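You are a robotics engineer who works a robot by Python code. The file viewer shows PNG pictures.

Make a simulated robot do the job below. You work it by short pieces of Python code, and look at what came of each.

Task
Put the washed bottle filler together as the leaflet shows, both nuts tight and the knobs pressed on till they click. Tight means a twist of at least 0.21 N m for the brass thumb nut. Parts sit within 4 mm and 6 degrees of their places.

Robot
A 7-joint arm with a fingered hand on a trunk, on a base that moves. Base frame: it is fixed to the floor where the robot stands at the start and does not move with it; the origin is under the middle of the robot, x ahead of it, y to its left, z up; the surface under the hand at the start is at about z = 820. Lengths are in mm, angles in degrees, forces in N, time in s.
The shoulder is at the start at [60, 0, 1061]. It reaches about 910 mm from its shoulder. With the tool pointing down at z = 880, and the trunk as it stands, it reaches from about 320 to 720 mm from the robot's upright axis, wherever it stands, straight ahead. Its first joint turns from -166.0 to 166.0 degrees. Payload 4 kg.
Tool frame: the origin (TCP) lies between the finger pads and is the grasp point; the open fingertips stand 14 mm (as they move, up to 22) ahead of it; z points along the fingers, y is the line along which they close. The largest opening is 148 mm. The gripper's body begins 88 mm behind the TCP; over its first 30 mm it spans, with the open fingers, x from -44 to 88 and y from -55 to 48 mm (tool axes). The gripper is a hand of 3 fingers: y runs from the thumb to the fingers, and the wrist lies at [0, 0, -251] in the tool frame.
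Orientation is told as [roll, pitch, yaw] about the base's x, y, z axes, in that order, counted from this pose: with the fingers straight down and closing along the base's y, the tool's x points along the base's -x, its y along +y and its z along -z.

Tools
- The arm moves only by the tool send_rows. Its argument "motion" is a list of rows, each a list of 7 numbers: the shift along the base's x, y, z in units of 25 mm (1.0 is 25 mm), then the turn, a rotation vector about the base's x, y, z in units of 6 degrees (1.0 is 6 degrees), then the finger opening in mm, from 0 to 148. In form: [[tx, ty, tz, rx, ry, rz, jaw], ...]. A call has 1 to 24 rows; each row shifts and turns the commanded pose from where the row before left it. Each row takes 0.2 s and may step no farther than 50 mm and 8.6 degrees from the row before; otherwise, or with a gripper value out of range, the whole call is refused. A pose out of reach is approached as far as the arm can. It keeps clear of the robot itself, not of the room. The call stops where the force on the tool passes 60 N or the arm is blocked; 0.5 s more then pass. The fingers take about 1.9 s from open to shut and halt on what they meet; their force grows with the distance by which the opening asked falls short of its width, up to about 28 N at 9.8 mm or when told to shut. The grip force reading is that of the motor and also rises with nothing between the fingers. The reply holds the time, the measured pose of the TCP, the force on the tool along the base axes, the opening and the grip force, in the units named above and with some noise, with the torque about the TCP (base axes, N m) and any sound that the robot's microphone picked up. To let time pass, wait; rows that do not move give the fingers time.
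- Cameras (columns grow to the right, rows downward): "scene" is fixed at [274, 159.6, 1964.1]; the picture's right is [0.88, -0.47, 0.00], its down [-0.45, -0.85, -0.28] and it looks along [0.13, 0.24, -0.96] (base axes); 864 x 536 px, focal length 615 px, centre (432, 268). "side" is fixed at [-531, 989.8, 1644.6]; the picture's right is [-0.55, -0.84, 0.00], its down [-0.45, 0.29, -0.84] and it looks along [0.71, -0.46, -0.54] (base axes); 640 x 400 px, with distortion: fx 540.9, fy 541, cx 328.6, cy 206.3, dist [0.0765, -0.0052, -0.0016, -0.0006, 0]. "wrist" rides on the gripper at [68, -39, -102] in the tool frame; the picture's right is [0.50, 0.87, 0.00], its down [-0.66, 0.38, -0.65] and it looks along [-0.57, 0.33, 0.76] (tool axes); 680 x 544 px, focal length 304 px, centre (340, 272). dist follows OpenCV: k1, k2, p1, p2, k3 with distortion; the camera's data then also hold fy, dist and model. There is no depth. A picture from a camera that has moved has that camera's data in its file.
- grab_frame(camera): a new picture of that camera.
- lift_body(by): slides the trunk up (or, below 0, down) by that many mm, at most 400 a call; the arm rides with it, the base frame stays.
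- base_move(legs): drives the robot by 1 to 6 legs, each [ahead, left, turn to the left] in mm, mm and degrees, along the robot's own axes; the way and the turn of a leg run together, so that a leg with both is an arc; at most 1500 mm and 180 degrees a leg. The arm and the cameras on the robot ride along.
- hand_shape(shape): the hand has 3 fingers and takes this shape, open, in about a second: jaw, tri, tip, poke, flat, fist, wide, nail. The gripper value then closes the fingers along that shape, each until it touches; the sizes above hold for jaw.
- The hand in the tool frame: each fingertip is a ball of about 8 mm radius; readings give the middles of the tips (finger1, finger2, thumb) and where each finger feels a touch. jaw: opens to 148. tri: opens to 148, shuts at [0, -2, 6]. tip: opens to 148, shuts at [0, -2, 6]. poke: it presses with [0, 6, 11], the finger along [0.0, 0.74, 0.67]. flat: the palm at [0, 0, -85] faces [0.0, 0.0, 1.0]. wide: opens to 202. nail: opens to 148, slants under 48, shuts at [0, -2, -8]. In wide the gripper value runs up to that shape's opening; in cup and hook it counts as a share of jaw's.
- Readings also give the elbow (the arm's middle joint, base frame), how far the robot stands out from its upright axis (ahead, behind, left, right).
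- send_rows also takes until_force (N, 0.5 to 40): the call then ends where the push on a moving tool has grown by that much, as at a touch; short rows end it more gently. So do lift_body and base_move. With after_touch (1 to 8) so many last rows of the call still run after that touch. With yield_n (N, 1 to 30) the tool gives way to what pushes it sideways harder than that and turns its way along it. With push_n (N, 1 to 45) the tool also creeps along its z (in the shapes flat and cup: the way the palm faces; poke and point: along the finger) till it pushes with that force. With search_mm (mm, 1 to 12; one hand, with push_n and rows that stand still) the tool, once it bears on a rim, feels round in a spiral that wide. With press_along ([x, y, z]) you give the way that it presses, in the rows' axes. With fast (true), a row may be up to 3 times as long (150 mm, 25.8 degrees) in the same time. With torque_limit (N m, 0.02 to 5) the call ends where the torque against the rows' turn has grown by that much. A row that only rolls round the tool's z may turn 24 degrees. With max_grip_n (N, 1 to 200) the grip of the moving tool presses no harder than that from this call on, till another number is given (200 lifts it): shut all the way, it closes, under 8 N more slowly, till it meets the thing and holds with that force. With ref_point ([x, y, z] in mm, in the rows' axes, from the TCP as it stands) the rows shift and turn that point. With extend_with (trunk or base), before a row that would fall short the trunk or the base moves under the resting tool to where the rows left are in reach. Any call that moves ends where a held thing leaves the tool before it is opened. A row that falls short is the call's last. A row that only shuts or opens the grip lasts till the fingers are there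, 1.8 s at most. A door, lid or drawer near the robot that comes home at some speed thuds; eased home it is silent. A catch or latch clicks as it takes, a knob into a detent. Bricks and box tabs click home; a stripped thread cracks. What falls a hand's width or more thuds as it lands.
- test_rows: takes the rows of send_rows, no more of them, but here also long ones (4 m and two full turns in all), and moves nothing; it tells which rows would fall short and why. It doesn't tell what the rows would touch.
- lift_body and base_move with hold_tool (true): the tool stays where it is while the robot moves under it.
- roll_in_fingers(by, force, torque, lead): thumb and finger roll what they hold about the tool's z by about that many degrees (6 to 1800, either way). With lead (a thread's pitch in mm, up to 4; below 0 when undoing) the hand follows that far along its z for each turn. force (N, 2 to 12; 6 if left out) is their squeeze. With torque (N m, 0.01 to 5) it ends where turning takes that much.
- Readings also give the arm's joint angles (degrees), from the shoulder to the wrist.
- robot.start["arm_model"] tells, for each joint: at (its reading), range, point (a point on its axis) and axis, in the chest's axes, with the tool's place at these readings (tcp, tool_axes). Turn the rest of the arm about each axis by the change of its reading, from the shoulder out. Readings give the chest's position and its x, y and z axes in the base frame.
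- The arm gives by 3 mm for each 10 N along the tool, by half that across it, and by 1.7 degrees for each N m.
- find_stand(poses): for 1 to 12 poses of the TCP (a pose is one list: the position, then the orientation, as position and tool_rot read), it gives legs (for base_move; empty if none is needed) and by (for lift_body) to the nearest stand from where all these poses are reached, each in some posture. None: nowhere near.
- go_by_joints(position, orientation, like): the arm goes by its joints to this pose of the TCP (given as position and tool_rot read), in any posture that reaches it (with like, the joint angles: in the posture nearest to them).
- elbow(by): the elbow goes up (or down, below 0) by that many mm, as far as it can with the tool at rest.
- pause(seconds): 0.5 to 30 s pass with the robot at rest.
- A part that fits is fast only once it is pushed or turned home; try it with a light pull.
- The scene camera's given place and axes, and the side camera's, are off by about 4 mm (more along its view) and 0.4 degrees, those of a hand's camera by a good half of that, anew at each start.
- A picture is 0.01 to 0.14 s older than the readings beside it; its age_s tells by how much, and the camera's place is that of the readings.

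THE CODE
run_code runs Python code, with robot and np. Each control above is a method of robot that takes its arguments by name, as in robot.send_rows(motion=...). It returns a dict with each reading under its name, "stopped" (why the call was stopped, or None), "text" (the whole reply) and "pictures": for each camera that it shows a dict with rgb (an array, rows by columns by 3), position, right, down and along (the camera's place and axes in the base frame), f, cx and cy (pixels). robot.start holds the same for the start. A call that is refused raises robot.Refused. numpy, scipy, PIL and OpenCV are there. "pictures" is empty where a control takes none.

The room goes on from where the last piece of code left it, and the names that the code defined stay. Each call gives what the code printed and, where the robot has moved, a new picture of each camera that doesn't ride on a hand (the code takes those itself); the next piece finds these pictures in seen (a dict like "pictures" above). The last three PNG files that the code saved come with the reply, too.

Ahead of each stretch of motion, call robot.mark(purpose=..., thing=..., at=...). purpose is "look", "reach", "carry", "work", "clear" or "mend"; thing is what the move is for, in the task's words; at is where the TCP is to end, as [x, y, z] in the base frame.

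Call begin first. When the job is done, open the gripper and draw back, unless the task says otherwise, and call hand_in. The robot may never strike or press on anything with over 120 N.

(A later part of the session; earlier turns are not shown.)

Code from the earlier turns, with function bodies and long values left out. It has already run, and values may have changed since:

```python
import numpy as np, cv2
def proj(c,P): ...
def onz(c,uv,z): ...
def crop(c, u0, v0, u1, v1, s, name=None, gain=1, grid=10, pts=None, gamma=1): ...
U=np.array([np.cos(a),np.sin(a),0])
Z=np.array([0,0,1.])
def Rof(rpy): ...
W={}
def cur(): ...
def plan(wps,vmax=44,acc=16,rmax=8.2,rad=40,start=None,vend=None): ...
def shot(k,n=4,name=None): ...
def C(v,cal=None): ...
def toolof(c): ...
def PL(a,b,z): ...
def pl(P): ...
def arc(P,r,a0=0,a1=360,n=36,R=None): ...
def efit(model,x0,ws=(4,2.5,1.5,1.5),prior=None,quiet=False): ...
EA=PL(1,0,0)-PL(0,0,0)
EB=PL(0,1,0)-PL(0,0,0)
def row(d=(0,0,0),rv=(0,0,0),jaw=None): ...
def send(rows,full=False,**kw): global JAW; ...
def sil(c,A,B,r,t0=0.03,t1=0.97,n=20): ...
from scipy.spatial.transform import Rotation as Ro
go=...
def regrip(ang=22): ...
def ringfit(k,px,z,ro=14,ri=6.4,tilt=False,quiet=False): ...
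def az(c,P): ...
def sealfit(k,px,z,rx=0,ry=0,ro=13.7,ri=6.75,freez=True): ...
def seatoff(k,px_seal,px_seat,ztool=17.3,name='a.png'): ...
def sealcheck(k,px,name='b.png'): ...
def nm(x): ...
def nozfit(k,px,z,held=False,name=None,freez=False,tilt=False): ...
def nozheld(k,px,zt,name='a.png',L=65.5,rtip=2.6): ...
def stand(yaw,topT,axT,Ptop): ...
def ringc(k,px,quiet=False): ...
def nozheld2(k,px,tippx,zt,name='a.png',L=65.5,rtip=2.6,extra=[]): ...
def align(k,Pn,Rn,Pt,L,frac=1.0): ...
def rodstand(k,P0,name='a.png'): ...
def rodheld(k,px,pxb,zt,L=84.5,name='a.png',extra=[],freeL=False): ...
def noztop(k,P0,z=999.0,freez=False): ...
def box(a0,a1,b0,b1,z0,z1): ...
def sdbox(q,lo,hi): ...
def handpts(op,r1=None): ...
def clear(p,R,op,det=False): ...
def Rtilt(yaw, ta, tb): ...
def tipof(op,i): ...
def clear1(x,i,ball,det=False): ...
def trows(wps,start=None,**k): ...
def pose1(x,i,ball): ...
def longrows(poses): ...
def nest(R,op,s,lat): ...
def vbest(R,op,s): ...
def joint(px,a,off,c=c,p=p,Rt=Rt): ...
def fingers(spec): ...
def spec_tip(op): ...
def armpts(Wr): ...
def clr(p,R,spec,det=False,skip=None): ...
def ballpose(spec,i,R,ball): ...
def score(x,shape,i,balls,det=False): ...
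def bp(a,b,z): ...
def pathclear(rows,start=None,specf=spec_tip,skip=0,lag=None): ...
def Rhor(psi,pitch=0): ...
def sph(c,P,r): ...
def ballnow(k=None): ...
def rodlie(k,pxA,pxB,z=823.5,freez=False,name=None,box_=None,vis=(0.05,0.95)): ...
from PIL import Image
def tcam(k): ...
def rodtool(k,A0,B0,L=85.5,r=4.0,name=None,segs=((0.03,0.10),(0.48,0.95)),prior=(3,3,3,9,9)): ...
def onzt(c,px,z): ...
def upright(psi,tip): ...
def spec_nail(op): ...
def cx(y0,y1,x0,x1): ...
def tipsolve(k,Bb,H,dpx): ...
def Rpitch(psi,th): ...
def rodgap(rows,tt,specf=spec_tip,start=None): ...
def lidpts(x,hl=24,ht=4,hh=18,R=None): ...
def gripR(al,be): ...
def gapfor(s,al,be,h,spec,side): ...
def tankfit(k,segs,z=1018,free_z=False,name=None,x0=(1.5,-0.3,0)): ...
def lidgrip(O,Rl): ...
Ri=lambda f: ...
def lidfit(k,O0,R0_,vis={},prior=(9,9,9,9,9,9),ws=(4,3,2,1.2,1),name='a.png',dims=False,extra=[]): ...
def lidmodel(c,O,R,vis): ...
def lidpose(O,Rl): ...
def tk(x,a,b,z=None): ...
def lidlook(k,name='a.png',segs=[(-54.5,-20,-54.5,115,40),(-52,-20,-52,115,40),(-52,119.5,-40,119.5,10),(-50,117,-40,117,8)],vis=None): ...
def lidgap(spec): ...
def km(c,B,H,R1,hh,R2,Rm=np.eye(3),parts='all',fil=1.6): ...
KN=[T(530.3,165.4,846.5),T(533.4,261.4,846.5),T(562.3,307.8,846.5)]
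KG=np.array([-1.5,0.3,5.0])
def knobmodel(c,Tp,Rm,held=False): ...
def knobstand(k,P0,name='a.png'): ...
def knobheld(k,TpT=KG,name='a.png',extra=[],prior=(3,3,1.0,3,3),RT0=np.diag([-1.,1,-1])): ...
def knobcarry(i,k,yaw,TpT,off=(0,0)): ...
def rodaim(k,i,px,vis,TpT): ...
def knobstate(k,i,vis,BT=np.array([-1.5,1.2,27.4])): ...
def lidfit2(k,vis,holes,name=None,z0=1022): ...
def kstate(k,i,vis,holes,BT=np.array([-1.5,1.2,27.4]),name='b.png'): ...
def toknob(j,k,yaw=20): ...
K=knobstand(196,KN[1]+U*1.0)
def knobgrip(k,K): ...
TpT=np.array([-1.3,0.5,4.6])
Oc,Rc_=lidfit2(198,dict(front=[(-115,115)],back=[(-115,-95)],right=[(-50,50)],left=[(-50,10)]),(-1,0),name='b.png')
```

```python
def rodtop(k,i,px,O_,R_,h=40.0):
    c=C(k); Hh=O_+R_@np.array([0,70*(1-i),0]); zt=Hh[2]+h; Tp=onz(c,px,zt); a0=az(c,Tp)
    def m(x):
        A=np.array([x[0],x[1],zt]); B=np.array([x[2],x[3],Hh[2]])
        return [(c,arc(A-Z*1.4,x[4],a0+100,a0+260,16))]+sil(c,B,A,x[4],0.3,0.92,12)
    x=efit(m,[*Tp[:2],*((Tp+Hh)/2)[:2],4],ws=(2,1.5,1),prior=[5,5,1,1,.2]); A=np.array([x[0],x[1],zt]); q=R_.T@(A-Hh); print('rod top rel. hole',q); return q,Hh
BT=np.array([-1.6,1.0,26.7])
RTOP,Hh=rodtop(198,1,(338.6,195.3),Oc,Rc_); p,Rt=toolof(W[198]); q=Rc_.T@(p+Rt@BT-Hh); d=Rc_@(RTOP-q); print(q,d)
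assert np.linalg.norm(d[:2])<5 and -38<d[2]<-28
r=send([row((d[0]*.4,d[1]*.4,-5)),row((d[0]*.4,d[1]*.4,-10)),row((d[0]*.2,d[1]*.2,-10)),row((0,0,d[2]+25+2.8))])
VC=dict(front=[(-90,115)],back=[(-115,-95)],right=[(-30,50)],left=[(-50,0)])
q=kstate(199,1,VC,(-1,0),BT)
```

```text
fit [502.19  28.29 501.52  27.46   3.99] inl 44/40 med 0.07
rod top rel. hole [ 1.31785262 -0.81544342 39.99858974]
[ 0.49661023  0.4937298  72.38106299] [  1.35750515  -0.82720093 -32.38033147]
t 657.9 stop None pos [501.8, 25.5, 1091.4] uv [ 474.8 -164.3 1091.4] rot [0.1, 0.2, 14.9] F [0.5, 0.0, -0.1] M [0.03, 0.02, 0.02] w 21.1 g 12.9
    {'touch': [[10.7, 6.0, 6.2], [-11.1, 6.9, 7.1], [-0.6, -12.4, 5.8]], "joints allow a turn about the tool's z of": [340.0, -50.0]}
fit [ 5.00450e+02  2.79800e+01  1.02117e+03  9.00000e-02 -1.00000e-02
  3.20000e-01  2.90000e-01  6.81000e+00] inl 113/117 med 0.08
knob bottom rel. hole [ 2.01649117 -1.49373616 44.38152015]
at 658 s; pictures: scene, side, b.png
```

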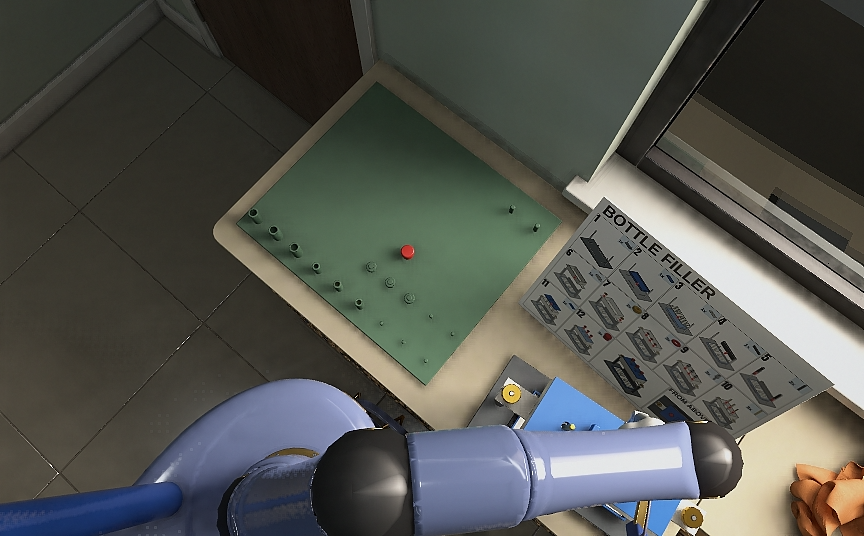

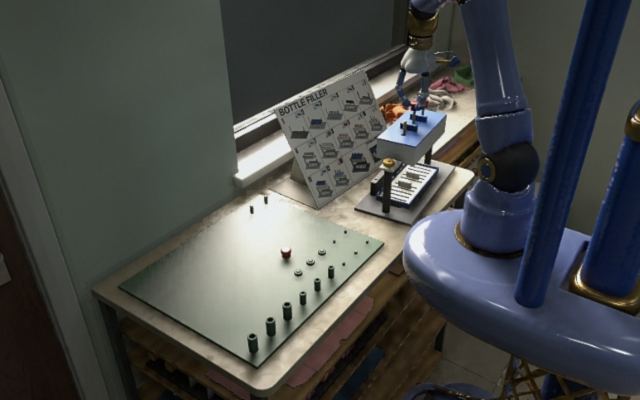

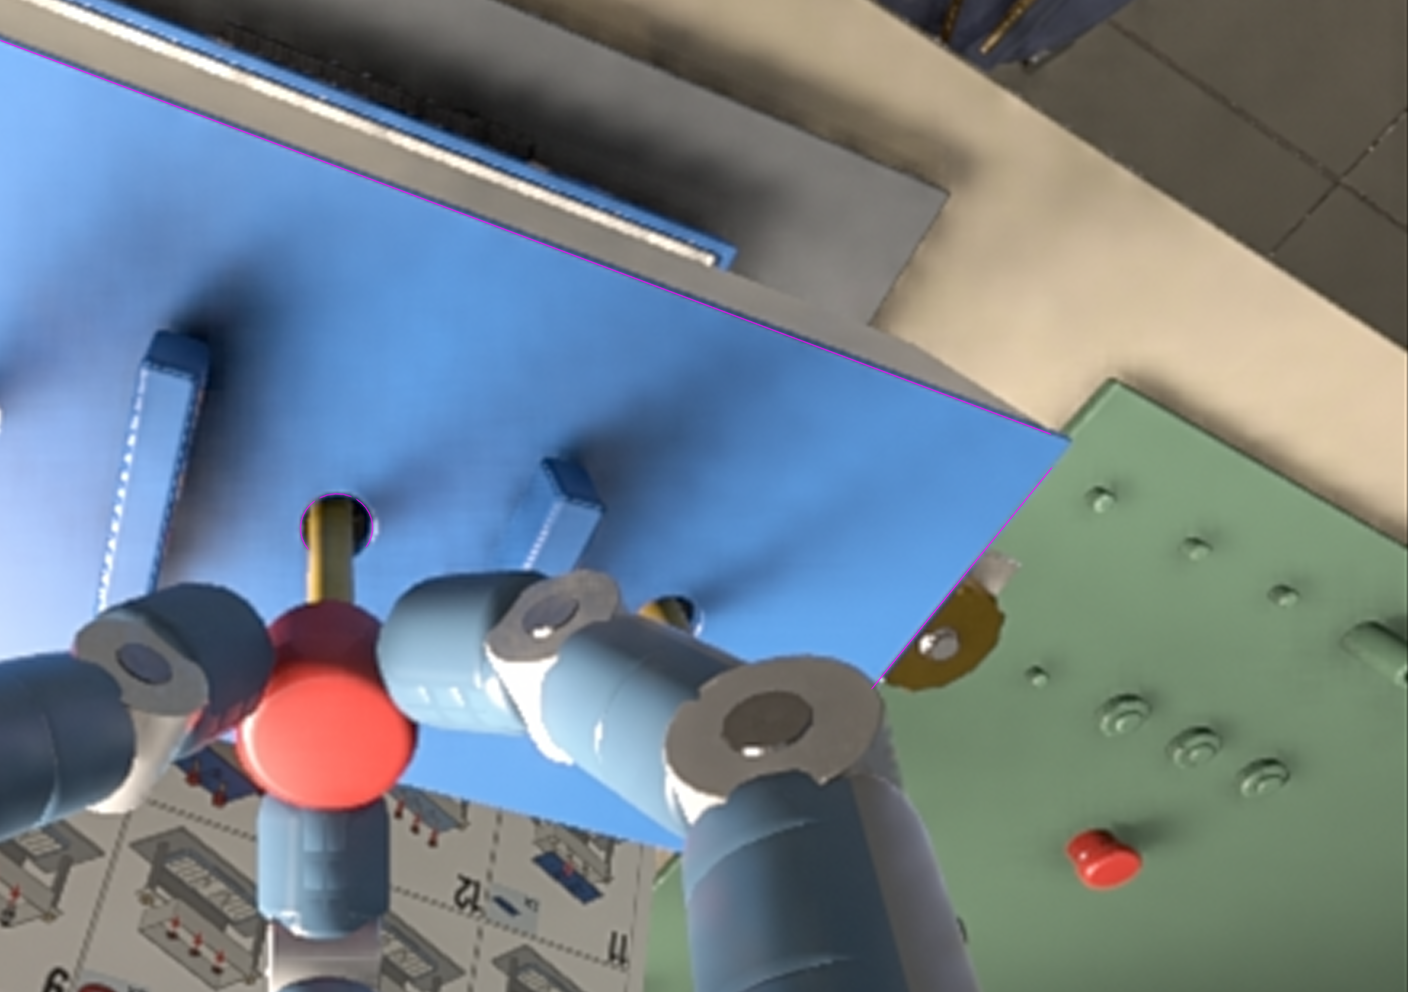

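```python
def knobpress(q,RTOP):
    d=RTOP-q; dd=EA*d[0]+EB*d[1]; cen=-(EA*RTOP[0]+EB*RTOP[1])*0.7; g=-d[2]
    robot.mark(purpose='work',thing='knob',at=[float(x) for x in cur()[0]+dd+cen-Z*(g+13.5)])
    rows=[row(dd+[0,0,-max(g-2,0.5)])]+[row((0,0,-2))]*2+[row((0,0,-3)),row(cen*0.5+[0,0,-3]),row(cen*0.5+[0,0,-3])]+[row((0,0,-2))]*5
    r=send(rows,until_force=9); print('heard',r.get('heard'),r['fingertips']); return r
r=knobpress(q,RTOP)
VC2=dict(front=[(-75,115)],back=[(-110,-95)],right=[(0,50)],left=[(-50,-10)])
q=kstate(200,1,VC2,(-1,),BT); crop(C(200),295,165,385,290,7,'a.png',gamma=0.7);
```

```text
t 660.4 stop stopped in row 10: the force on the tool changed by as much as was asked; the commanded pose now lies on the row's line, as far along as the tool got pos [498.5, 27.1, 1075.8] uv [ 472.4 -161.6 1075.8] rot [0.0, 0.1, 14.9] F [1.3, 0.1, 2.3] M [-0.01, -0.04, -0.02] w 21.7 g 21.1
    {'touch': [[10.8, 5.6, 5.6], [-11.9, 7.4, 6.4], [0.5, -12.1, 5.9]], "joints allow a turn about the tool's z of": [340.0, -50.0], 'heard': 'snap', 'stopped in row 10': "the force on the tool changed by as much as was asked; the commanded pose now lies on the row's line, as far along as the tool got"}
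heard snap [[15.2, 8.9, 4.9], [-16.3, 8.3, 4.8], [-0.2, -16.1, 5.1]]
fit [ 5.00450e+02  2.87000e+01  1.02096e+03  8.90000e-01 -3.00000e-02
  4.20000e-01  1.02000e+00  6.94000e+00] inl 79/92 med 0.07
knob bottom rel. hole [-1.09083645  0.773747   28.8502889 ]
at 660 s; pictures: scene, side, b.png, a.png
```

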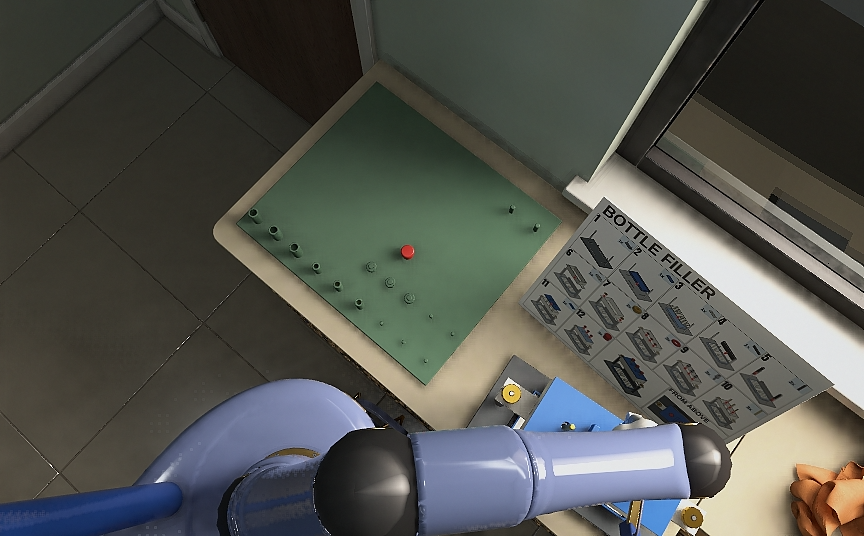

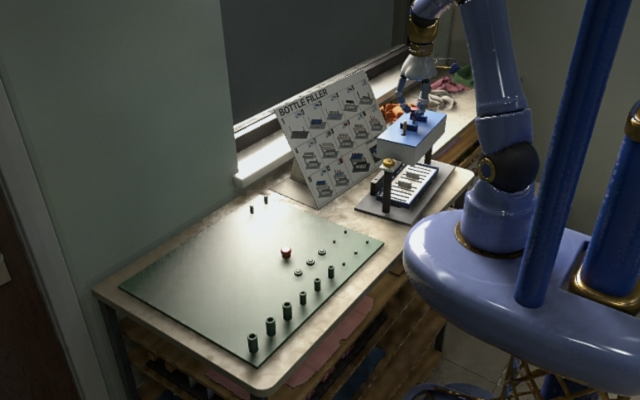

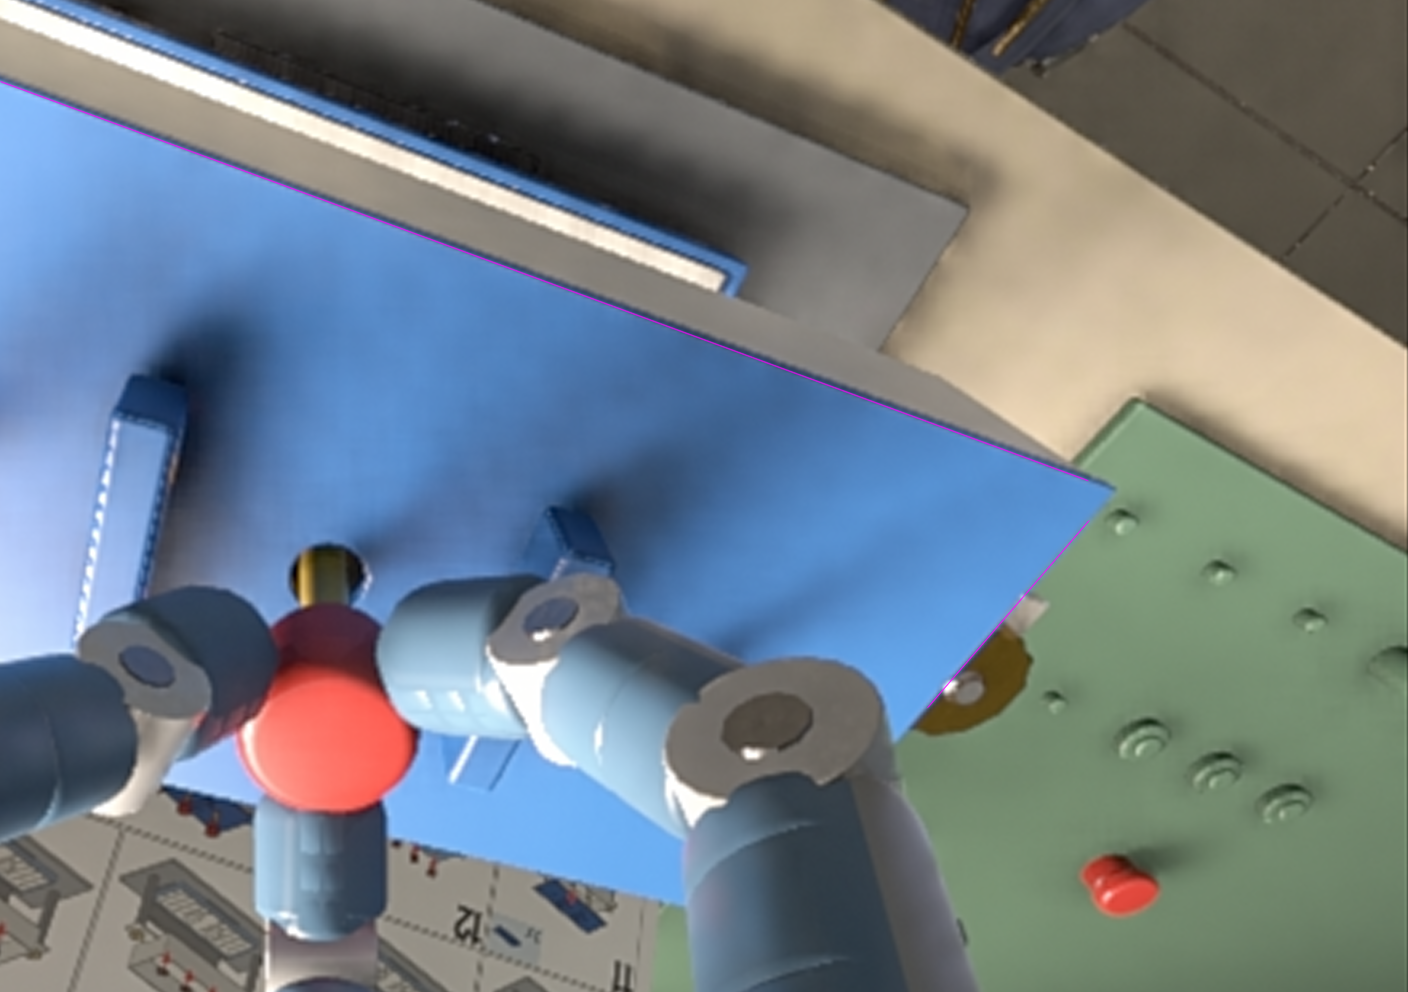

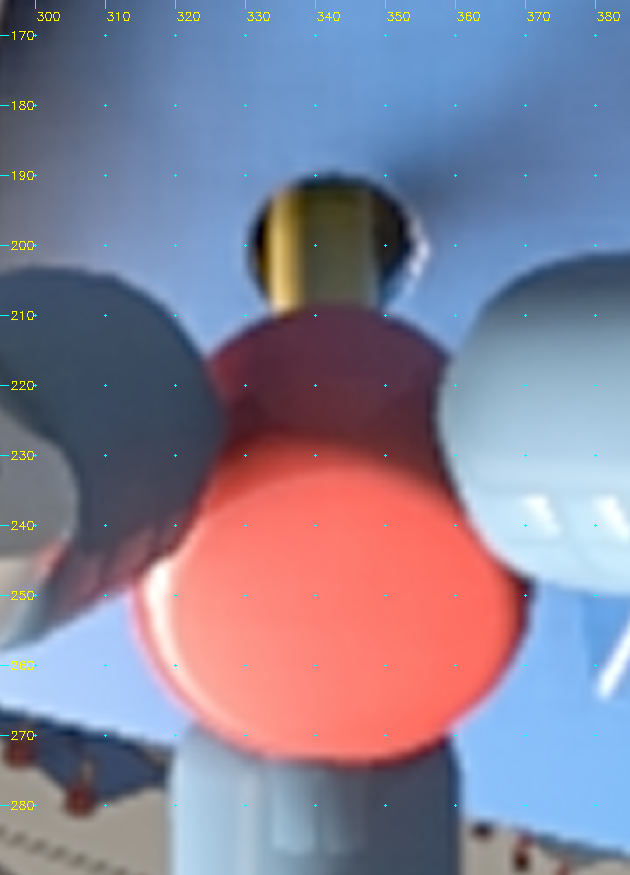

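```python
toknob(2,201)
K=knobstand(201,KN[2]+U*1.5)
```

```text
t 661.9 stop None pos [498.8, 27.8, 1074.8] uv [ 472.9 -161.1 1074.8] rot [0.0, 0.1, 14.9] F [-0.8, -0.2, 0.0] M [-0.02, -0.01, 0.02] w 40.3 g 0.1
    {'mean force': [-0.08, -0.2, 1.59], "joints allow a turn about the tool's z of": [340.0, -50.0]}
17 [5.8, 24.9, 28.2, 27.1, 31.2, 60.1, 75.6, 86.4, 95.5, 112.6, 134.0, 152.4, 128.7, 99.0, 68.6, 48.8, 40.7]
t 665.7 stop None pos [406.3, 496.1, 874.6] uv [562.6 307.8 874.6] rot [0.2, -0.4, 20.0] F [0.5, 0.1, 0.8] M [0.0, -0.03, -0.01] w 41.7 g 0.1
    {"joints allow a turn about the tool's z of": [290.0, -150.0]}
fit [406.21 497.47 844.82] inl 52/70 med 0.30
[563.  309.1 844.8] tool [-2.52828251  0.92729196 29.94521124]
at 666 s; pictures: scene, side, w.png, a.png
```

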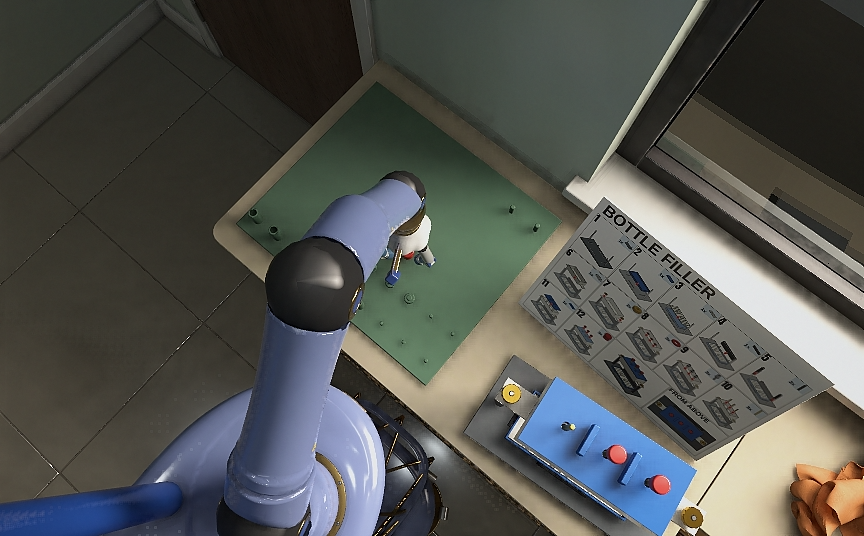

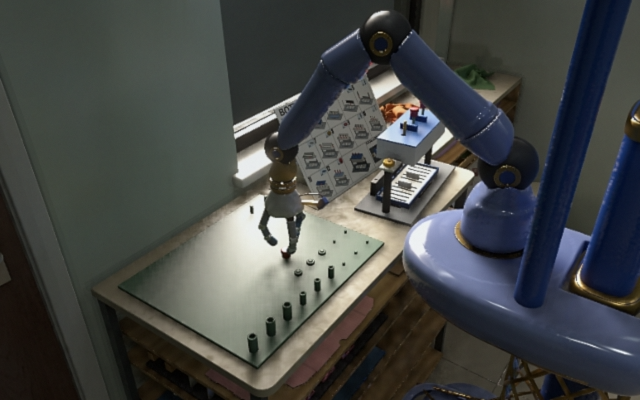

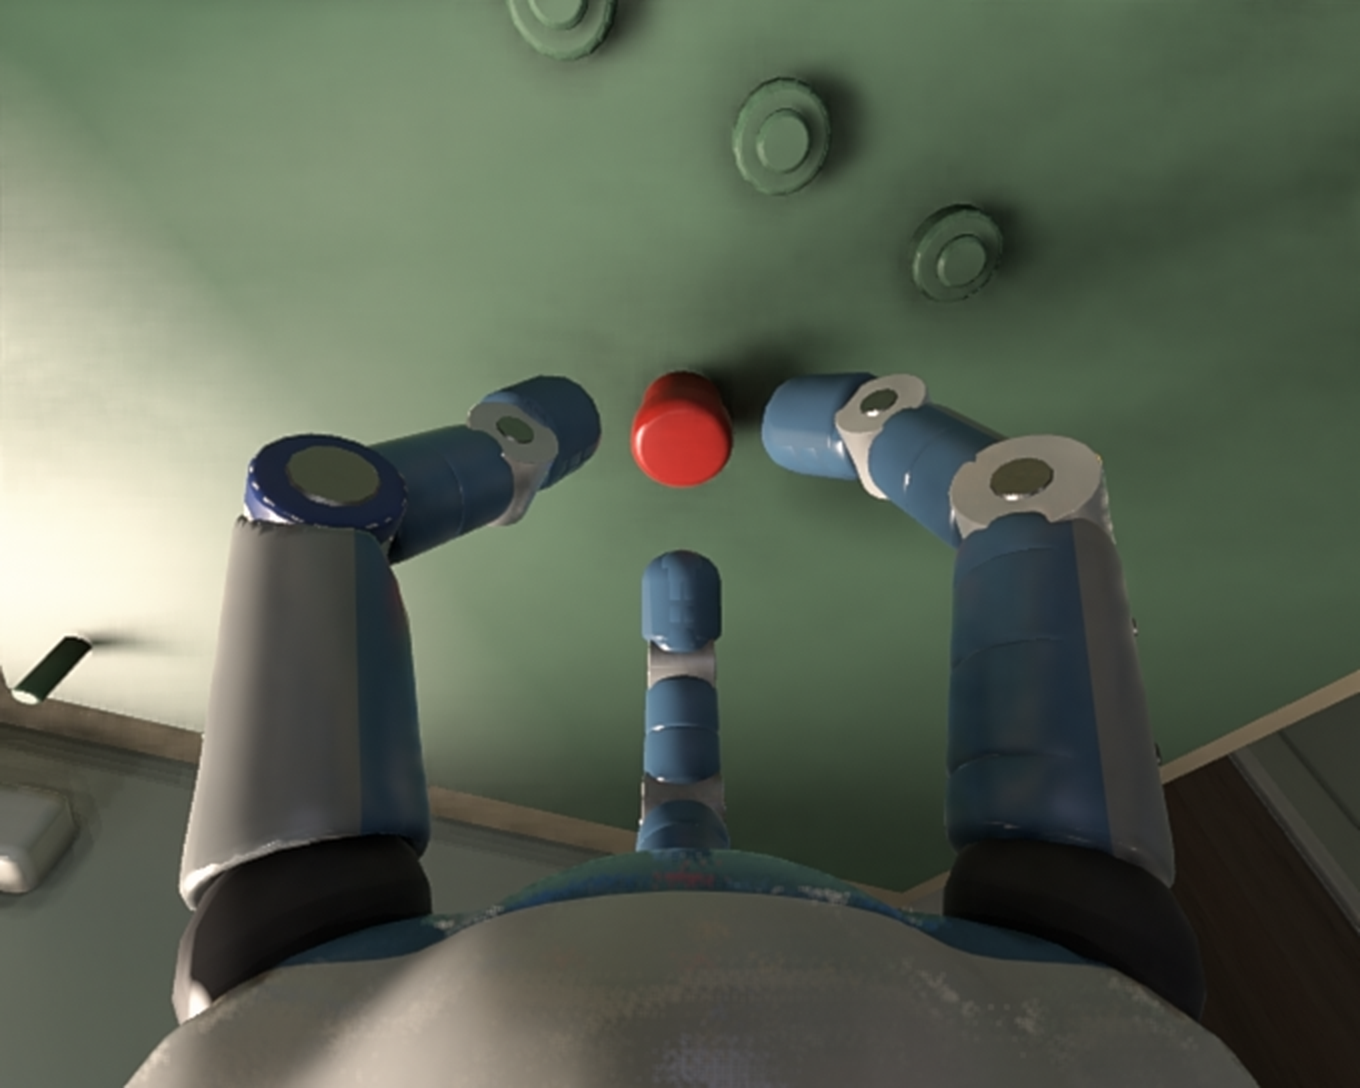

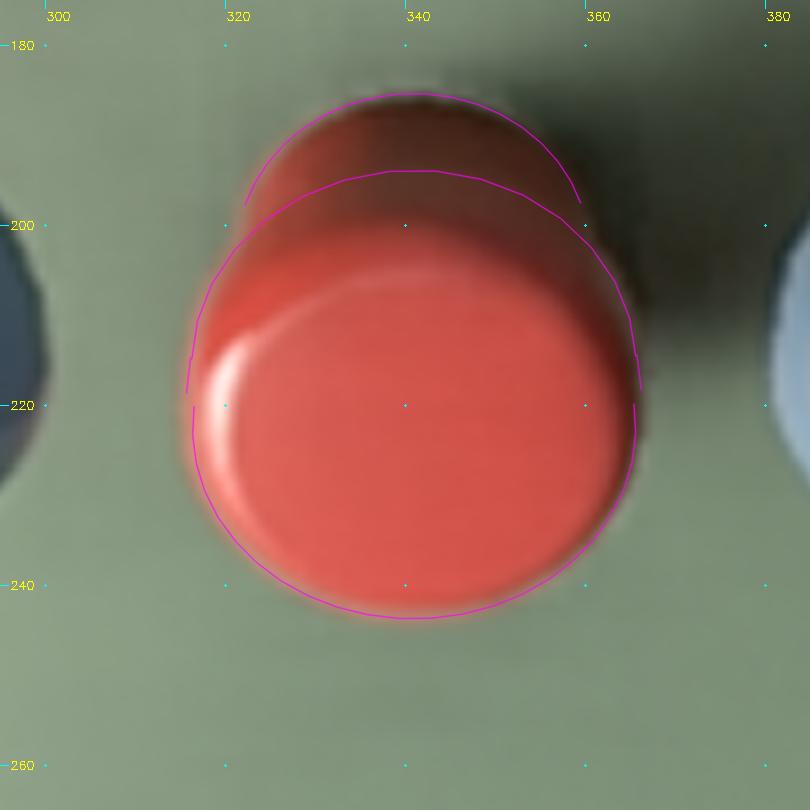

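```python
r=knobgrip(201,K); shot(202); knobheld(202,name=None)
Image.fromarray(np.hstack([crop(C(k),295,190,385,290,7,None,gamma=0.7) for k in (188,202)])).save('a.png')
```

```text
d [  0.50639254   0.68837612 -24.20012   ]
t 667.0 stop None pos [405.8, 495.3, 848.9] uv [561.8 307.2 848.9] rot [0.2, -0.4, 20.0] F [-0.6, -0.5, 0.9] M [-0.01, -0.03, 0.01] w 36.1 g 0.1
    {"joints allow a turn about the tool's z of": [290.0, -150.0]}
t 668.3 stop None pos [405.9, 495.3, 849.0] uv [561.9 307.2 849. ] rot [0.2, -0.4, 20.0] F [-0.5, 0.0, 0.6] M [0.03, 0.01, 0.06] w 20.9 g 17.6
    {'mean force': [0.07, -0.04, -0.11], 'touch': [[11.4, 8.4, 5.9], [-11.8, 7.7, 5.2], [0.9, -10.6, 6.6]], "joints allow a turn about the tool's z of": [290.0, -150.0]}
[[16.1, 8.8, 4.9], [-15.9, 8.9, 5.4], [0.0, -15.0, 5.4]]
fit [4.0574e+02 4.9925e+02 8.4625e+02 1.6200e+00 6.7000e-01] inl 48/58 med 0.12
top(tool) [-1.8105115   2.42555235  4.07496943] axis(tool) [0.00130023 0.03046498 0.99953499] axis [ 0.00744166 -0.03466925  0.99937113]
at 668 s; pictures: scene, side, a.png
```

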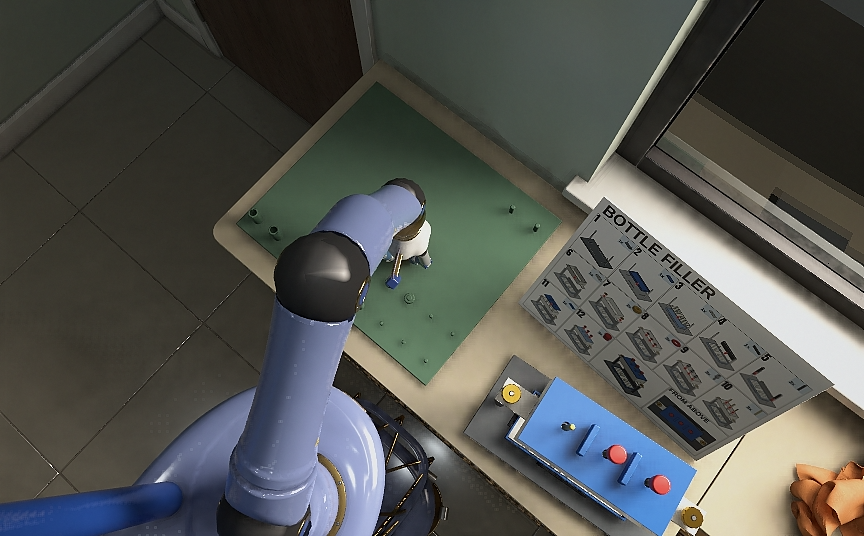

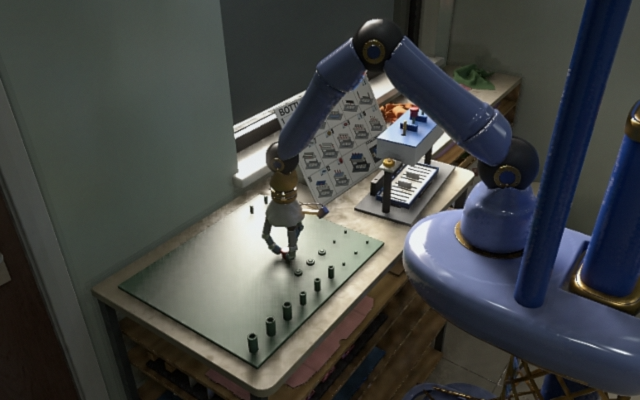

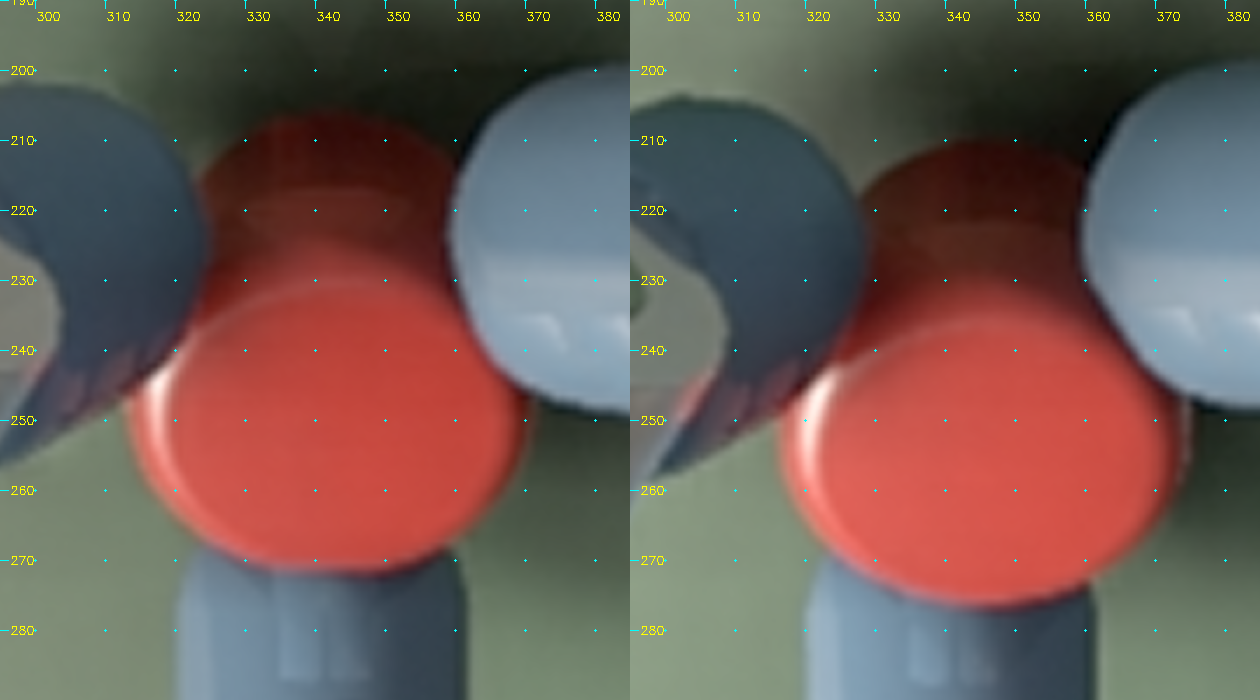

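```python
TpT=np.array([-1.6,1.8,3.9])
r=knobcarry(0,203,15,TpT,off=(-1.5,-1.0))
Image.fromarray(np.hstack([crop(C(k),295,150,385,290,7,None,gamma=0.7) for k in (189,203)])).save('a.png')
Oc,Rc_=lidfit2(203,dict(front=[(-60,115)],back=[(-115,-40)],right=[(0,50)],left=[(-50,10)]),(1,),name='b.png')
Pk,Rk_=knobheld(203,TpT,prior=(3,3,.01,2,2),name=None); Pk1,Rk1=knobheld(189,np.array([-1.3,0.4,5.4]),prior=(3,3,.01,2,2),name=None)
```

```text
[129 458 830][129 458 848][126 448 874][119 420 901][110 388 928][101 357 956][ 92 325 984][  83  294 1011][  74  262 1039][  64  229 1064][  51  192 1082][  35  153 1090][  20  117 1092][   8   91 1093][   1   74 1093][  -2   67 1093]
[23.6, 41.9, 68.4, 94.9, 122.5, 138.9, 117.6, 104.6, 97.9, 97.7, 91.5, 72.8, 48.5, 42.3, 42.9, 43.1]
t 672.1 stop None pos [466.4, 88.5, 1121.7] uv [ 465.6  -92.7 1121.7] rot [-0.2, 0.3, 15.2] F [0.0, -0.6, 0.8] M [-0.03, -0.01, 0.01] w 20.7 g 17.3
    {'touch': [[11.0, 7.7, 6.0], [-12.3, 7.2, 6.2], [1.1, -10.3, 6.6]], "joints allow a turn about the tool's z of": [340.0, -50.0]}
[[16.1, 8.8, 4.9], [-15.9, 8.9, 5.4], [0.0, -15.0, 5.4]]
fit [ 4.99710e+02  2.98600e+01  1.02083e+03 -1.20000e+00  0.00000e+00
  2.50000e-01  7.10000e-01  6.34000e+00] inl 72/92 med 0.11
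fit [4.66410e+02 9.10600e+01 1.11874e+03 1.56000e+00 9.20000e-01] inl 50/58 med 0.11
top(tool) [-1.81703509  2.69566625  3.89626514] axis(tool) [0.00840568 0.03049477 0.99949958] axis [ 0.01935218 -0.02236864  0.99956247]
fit [ 5.32500e+02 -3.40000e+01  1.11932e+03  2.18000e+00 -4.50000e-01] inl 39/58 med 0.11
top(tool) [-1.3397849   0.6130051   5.40232019] axis(tool) [-0.0172963  0.0348377  0.9992433] axis [-0.00526097 -0.0446057   0.99899082]
at 672 s; pictures: scene, side, w.png, a.png, b.png
```

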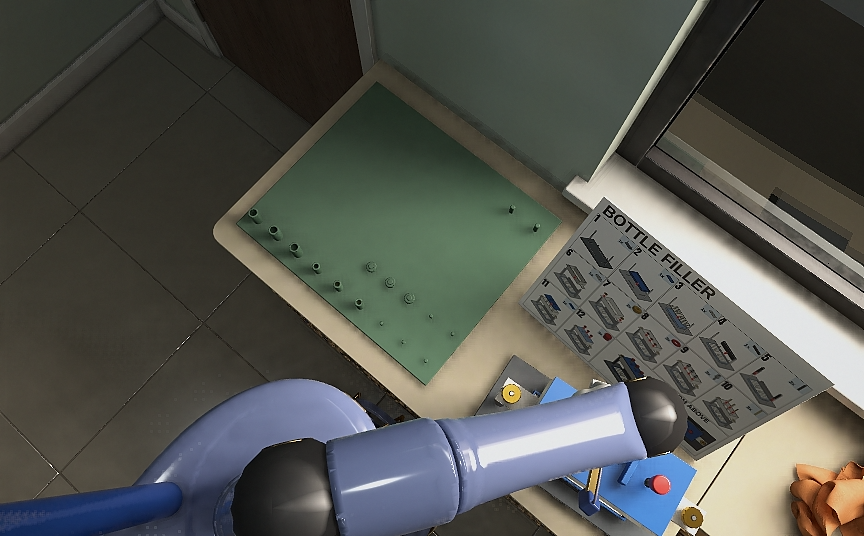

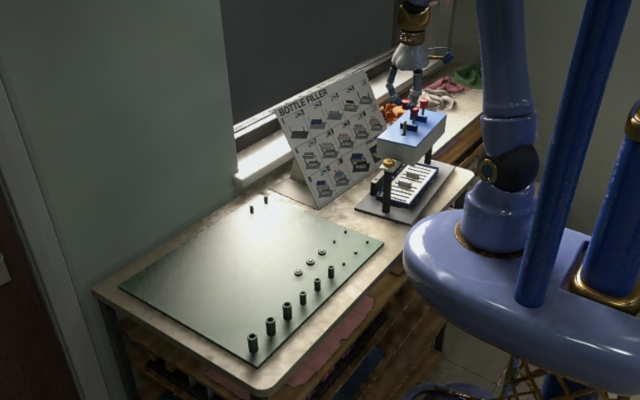

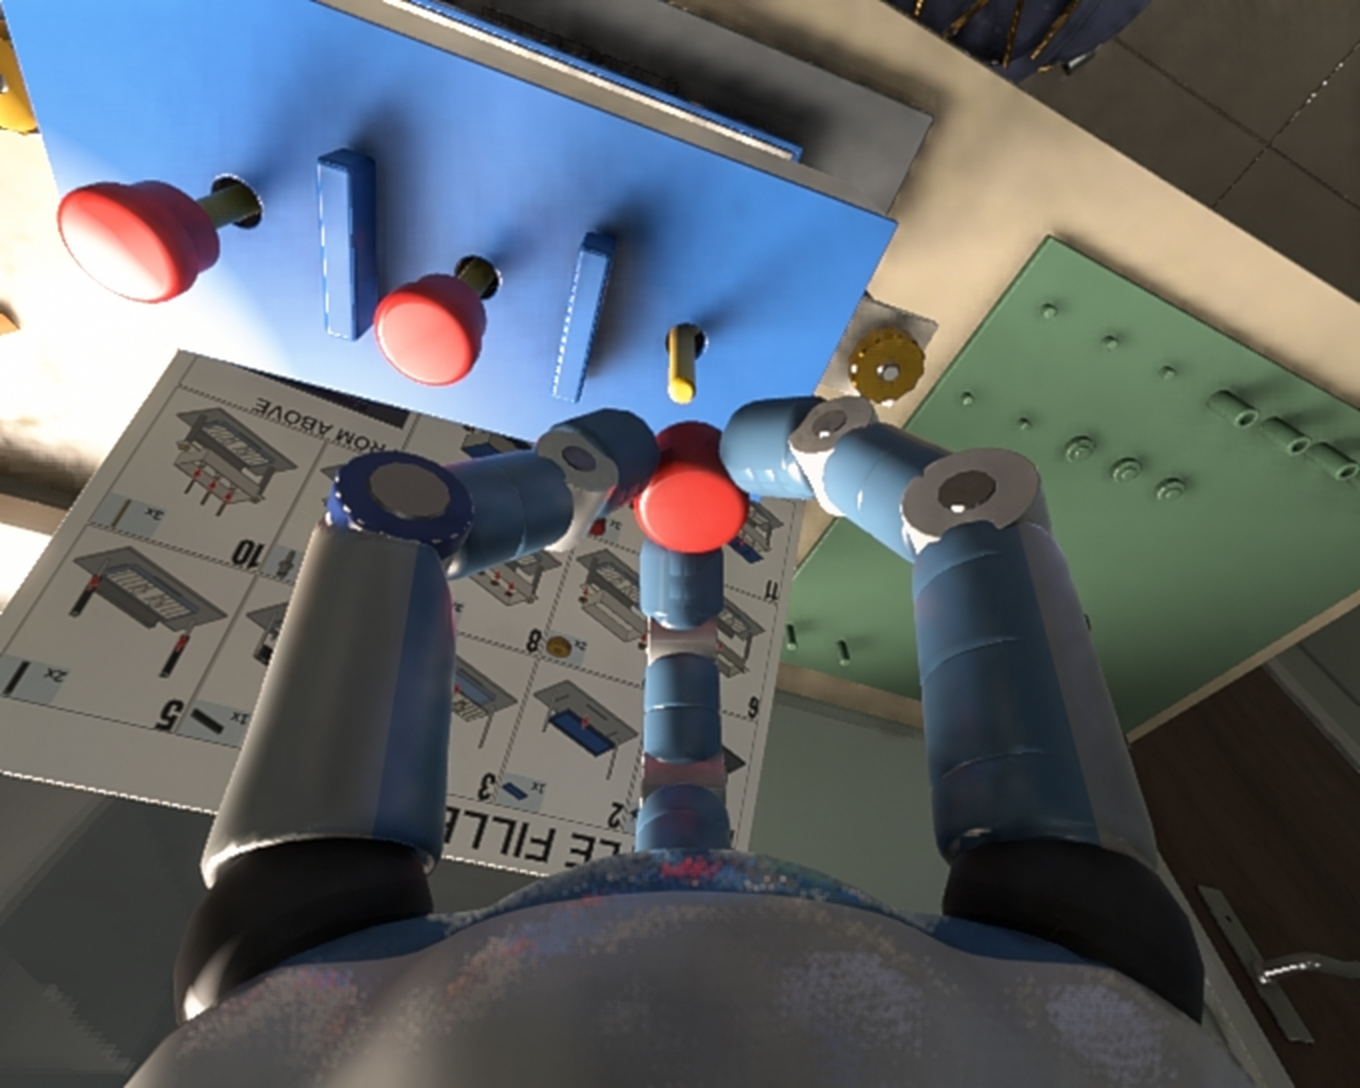

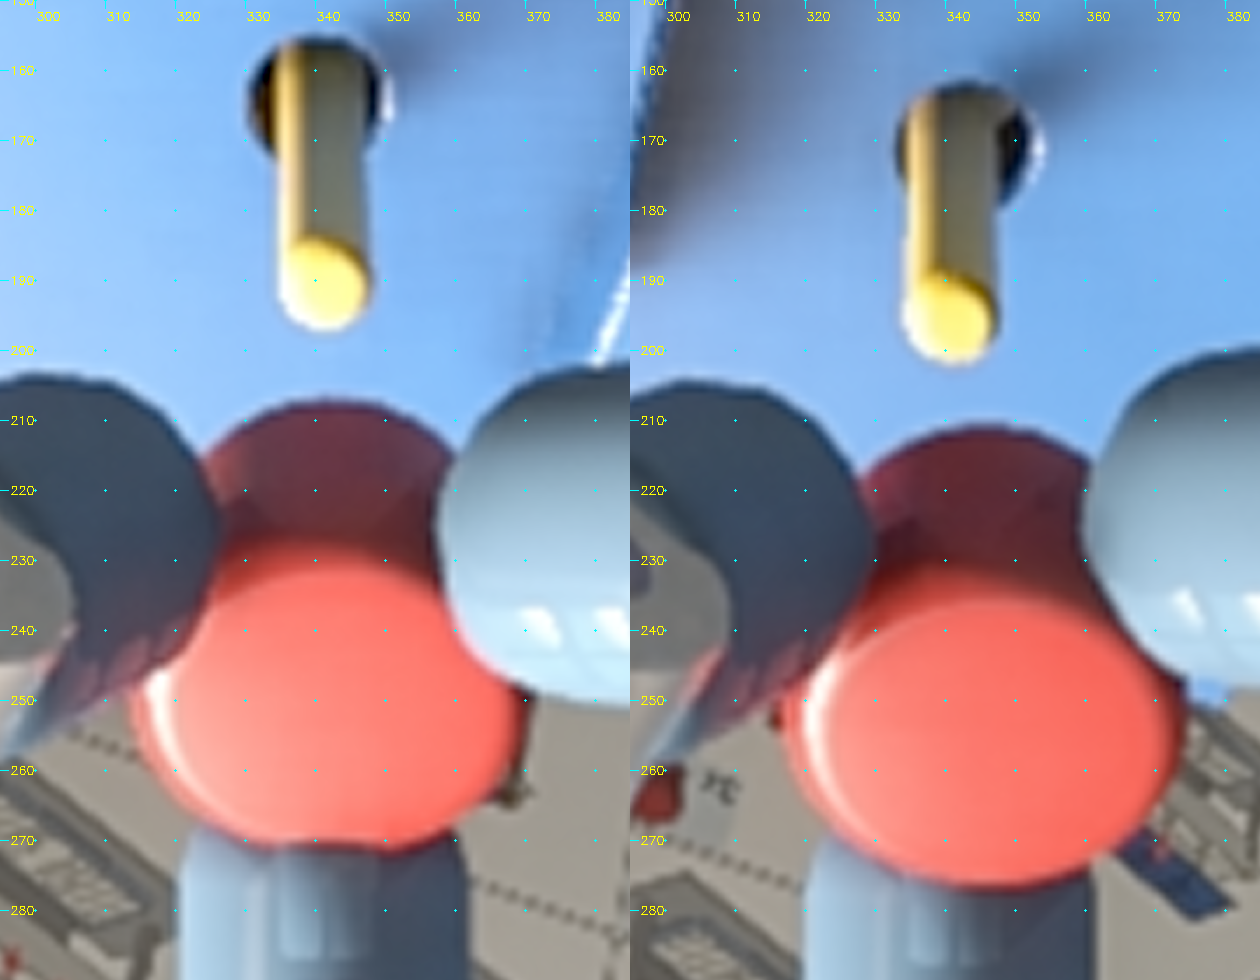

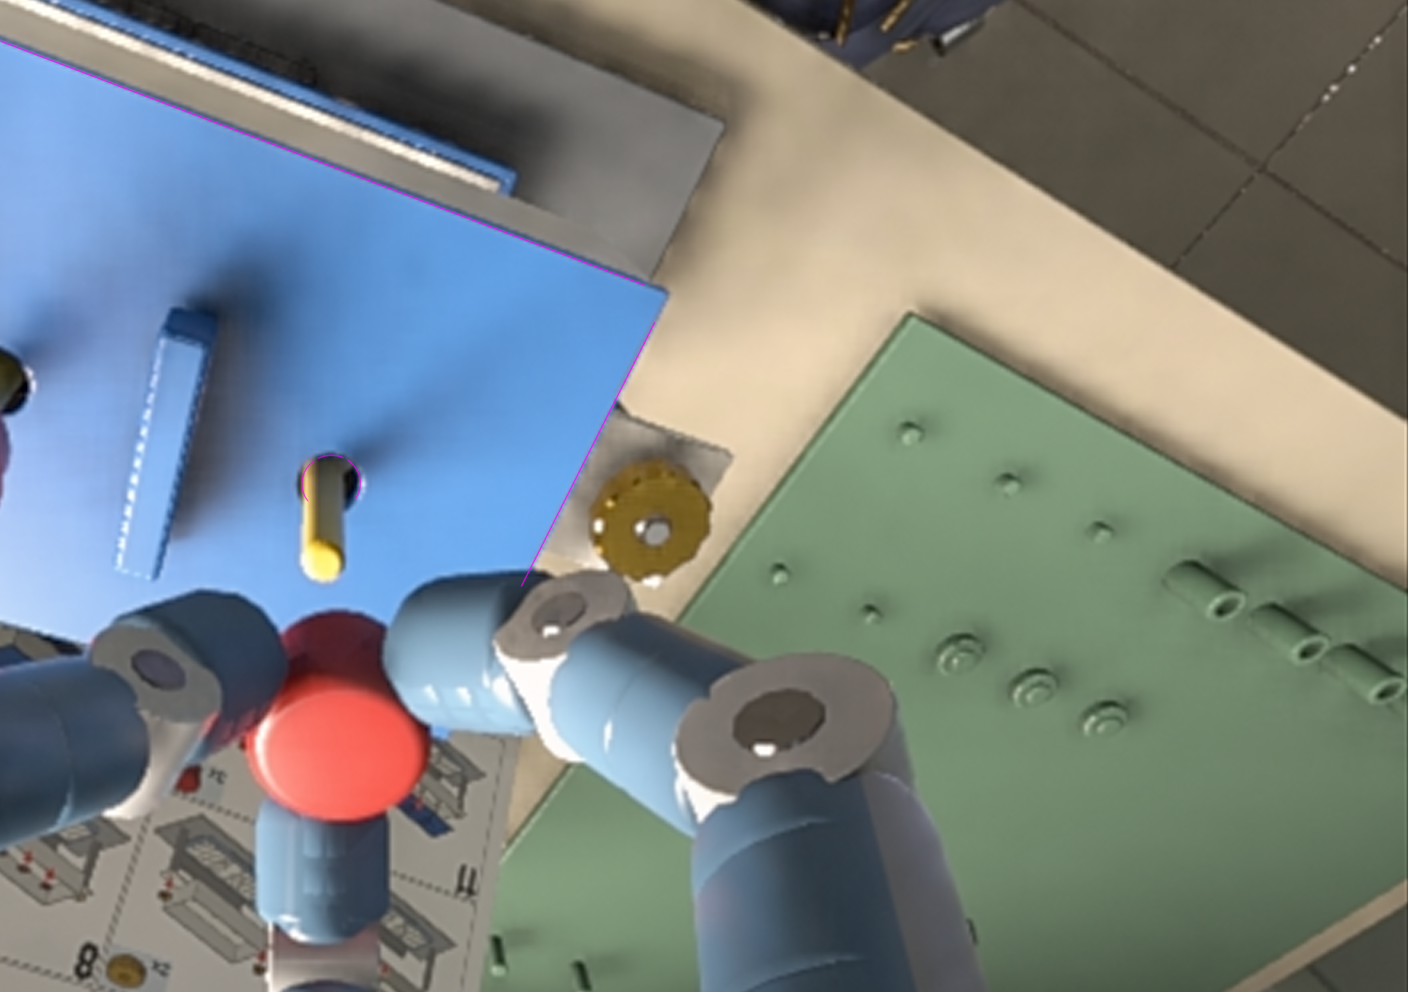

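```python
VL=dict(front=[(-35,115)],back=[(-110,-20)],right=[],left=[(-50,10)])
Oc,Rc_=lidfit2(203,VL,(-1,0,1),name=None)
BT=np.array([-1.45,3.15,25.9])
RTOP,Hh=rodtop(203,0,(340.7,195.0),Oc,Rc_); p,Rt=toolof(W[203]); q=Rc_.T@(p+Rt@BT-Hh); d=Rc_@(RTOP-q); print(q,d)
assert np.linalg.norm(d[:2])<5 and -38<d[2]<-28 and np.abs(Ro.from_matrix(Rc_).as_euler('xyz',degrees=True)[:2]).max()<0.6
r=send([row((d[0]*.4,d[1]*.4,-5)),row((d[0]*.4,d[1]*.4,-10)),row((d[0]*.2,d[1]*.2,-10)),row((0,0,d[2]+25+2.5))])
VL2=dict(front=[(-20,115)],back=[(-110,-60)],right=[],left=[(-50,0)])
q=kstate(204,0,VL2,(-1,0,1),BT)
```

```text
fit [ 4.99530e+02  2.87800e+01  1.02275e+03  1.60000e-01 -3.40000e-01
  3.70000e-01  1.70000e-01  6.79000e+00] inl 125/126 med 0.08
fit [467.15  89.13 467.2   89.35   4.05] inl 44/40 med 0.08
rod top rel. hole [-0.74632405 -1.52787237 40.00544437]
[-0.6659499   0.97059198 74.01143504] [  1.2805657  -2.1594648 -34.0051915]
t 673.2 stop None pos [467.1, 86.6, 1089.7] uv [ 465.5  -94.7 1089.7] rot [-0.2, 0.3, 15.2] F [-1.0, 0.0, -0.9] M [0.0, -0.03, 0.0] w 20.8 g 16.6
    {'touch': [[11.0, 7.7, 6.0], [-12.2, 8.5, 6.3], [-0.5, -10.1, 5.5]], "joints allow a turn about the tool's z of": [340.0, -50.0]}
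fit [ 4.99600e+02  2.99900e+01  1.02205e+03 -1.00000e-01  1.90000e-01
  3.30000e-01  3.00000e-01  6.84000e+00] inl 126/126 med 0.07
knob bottom rel. hole [-2.01864592 -1.02715892 42.33407556]
at 673 s; pictures: scene, side, b.png
```

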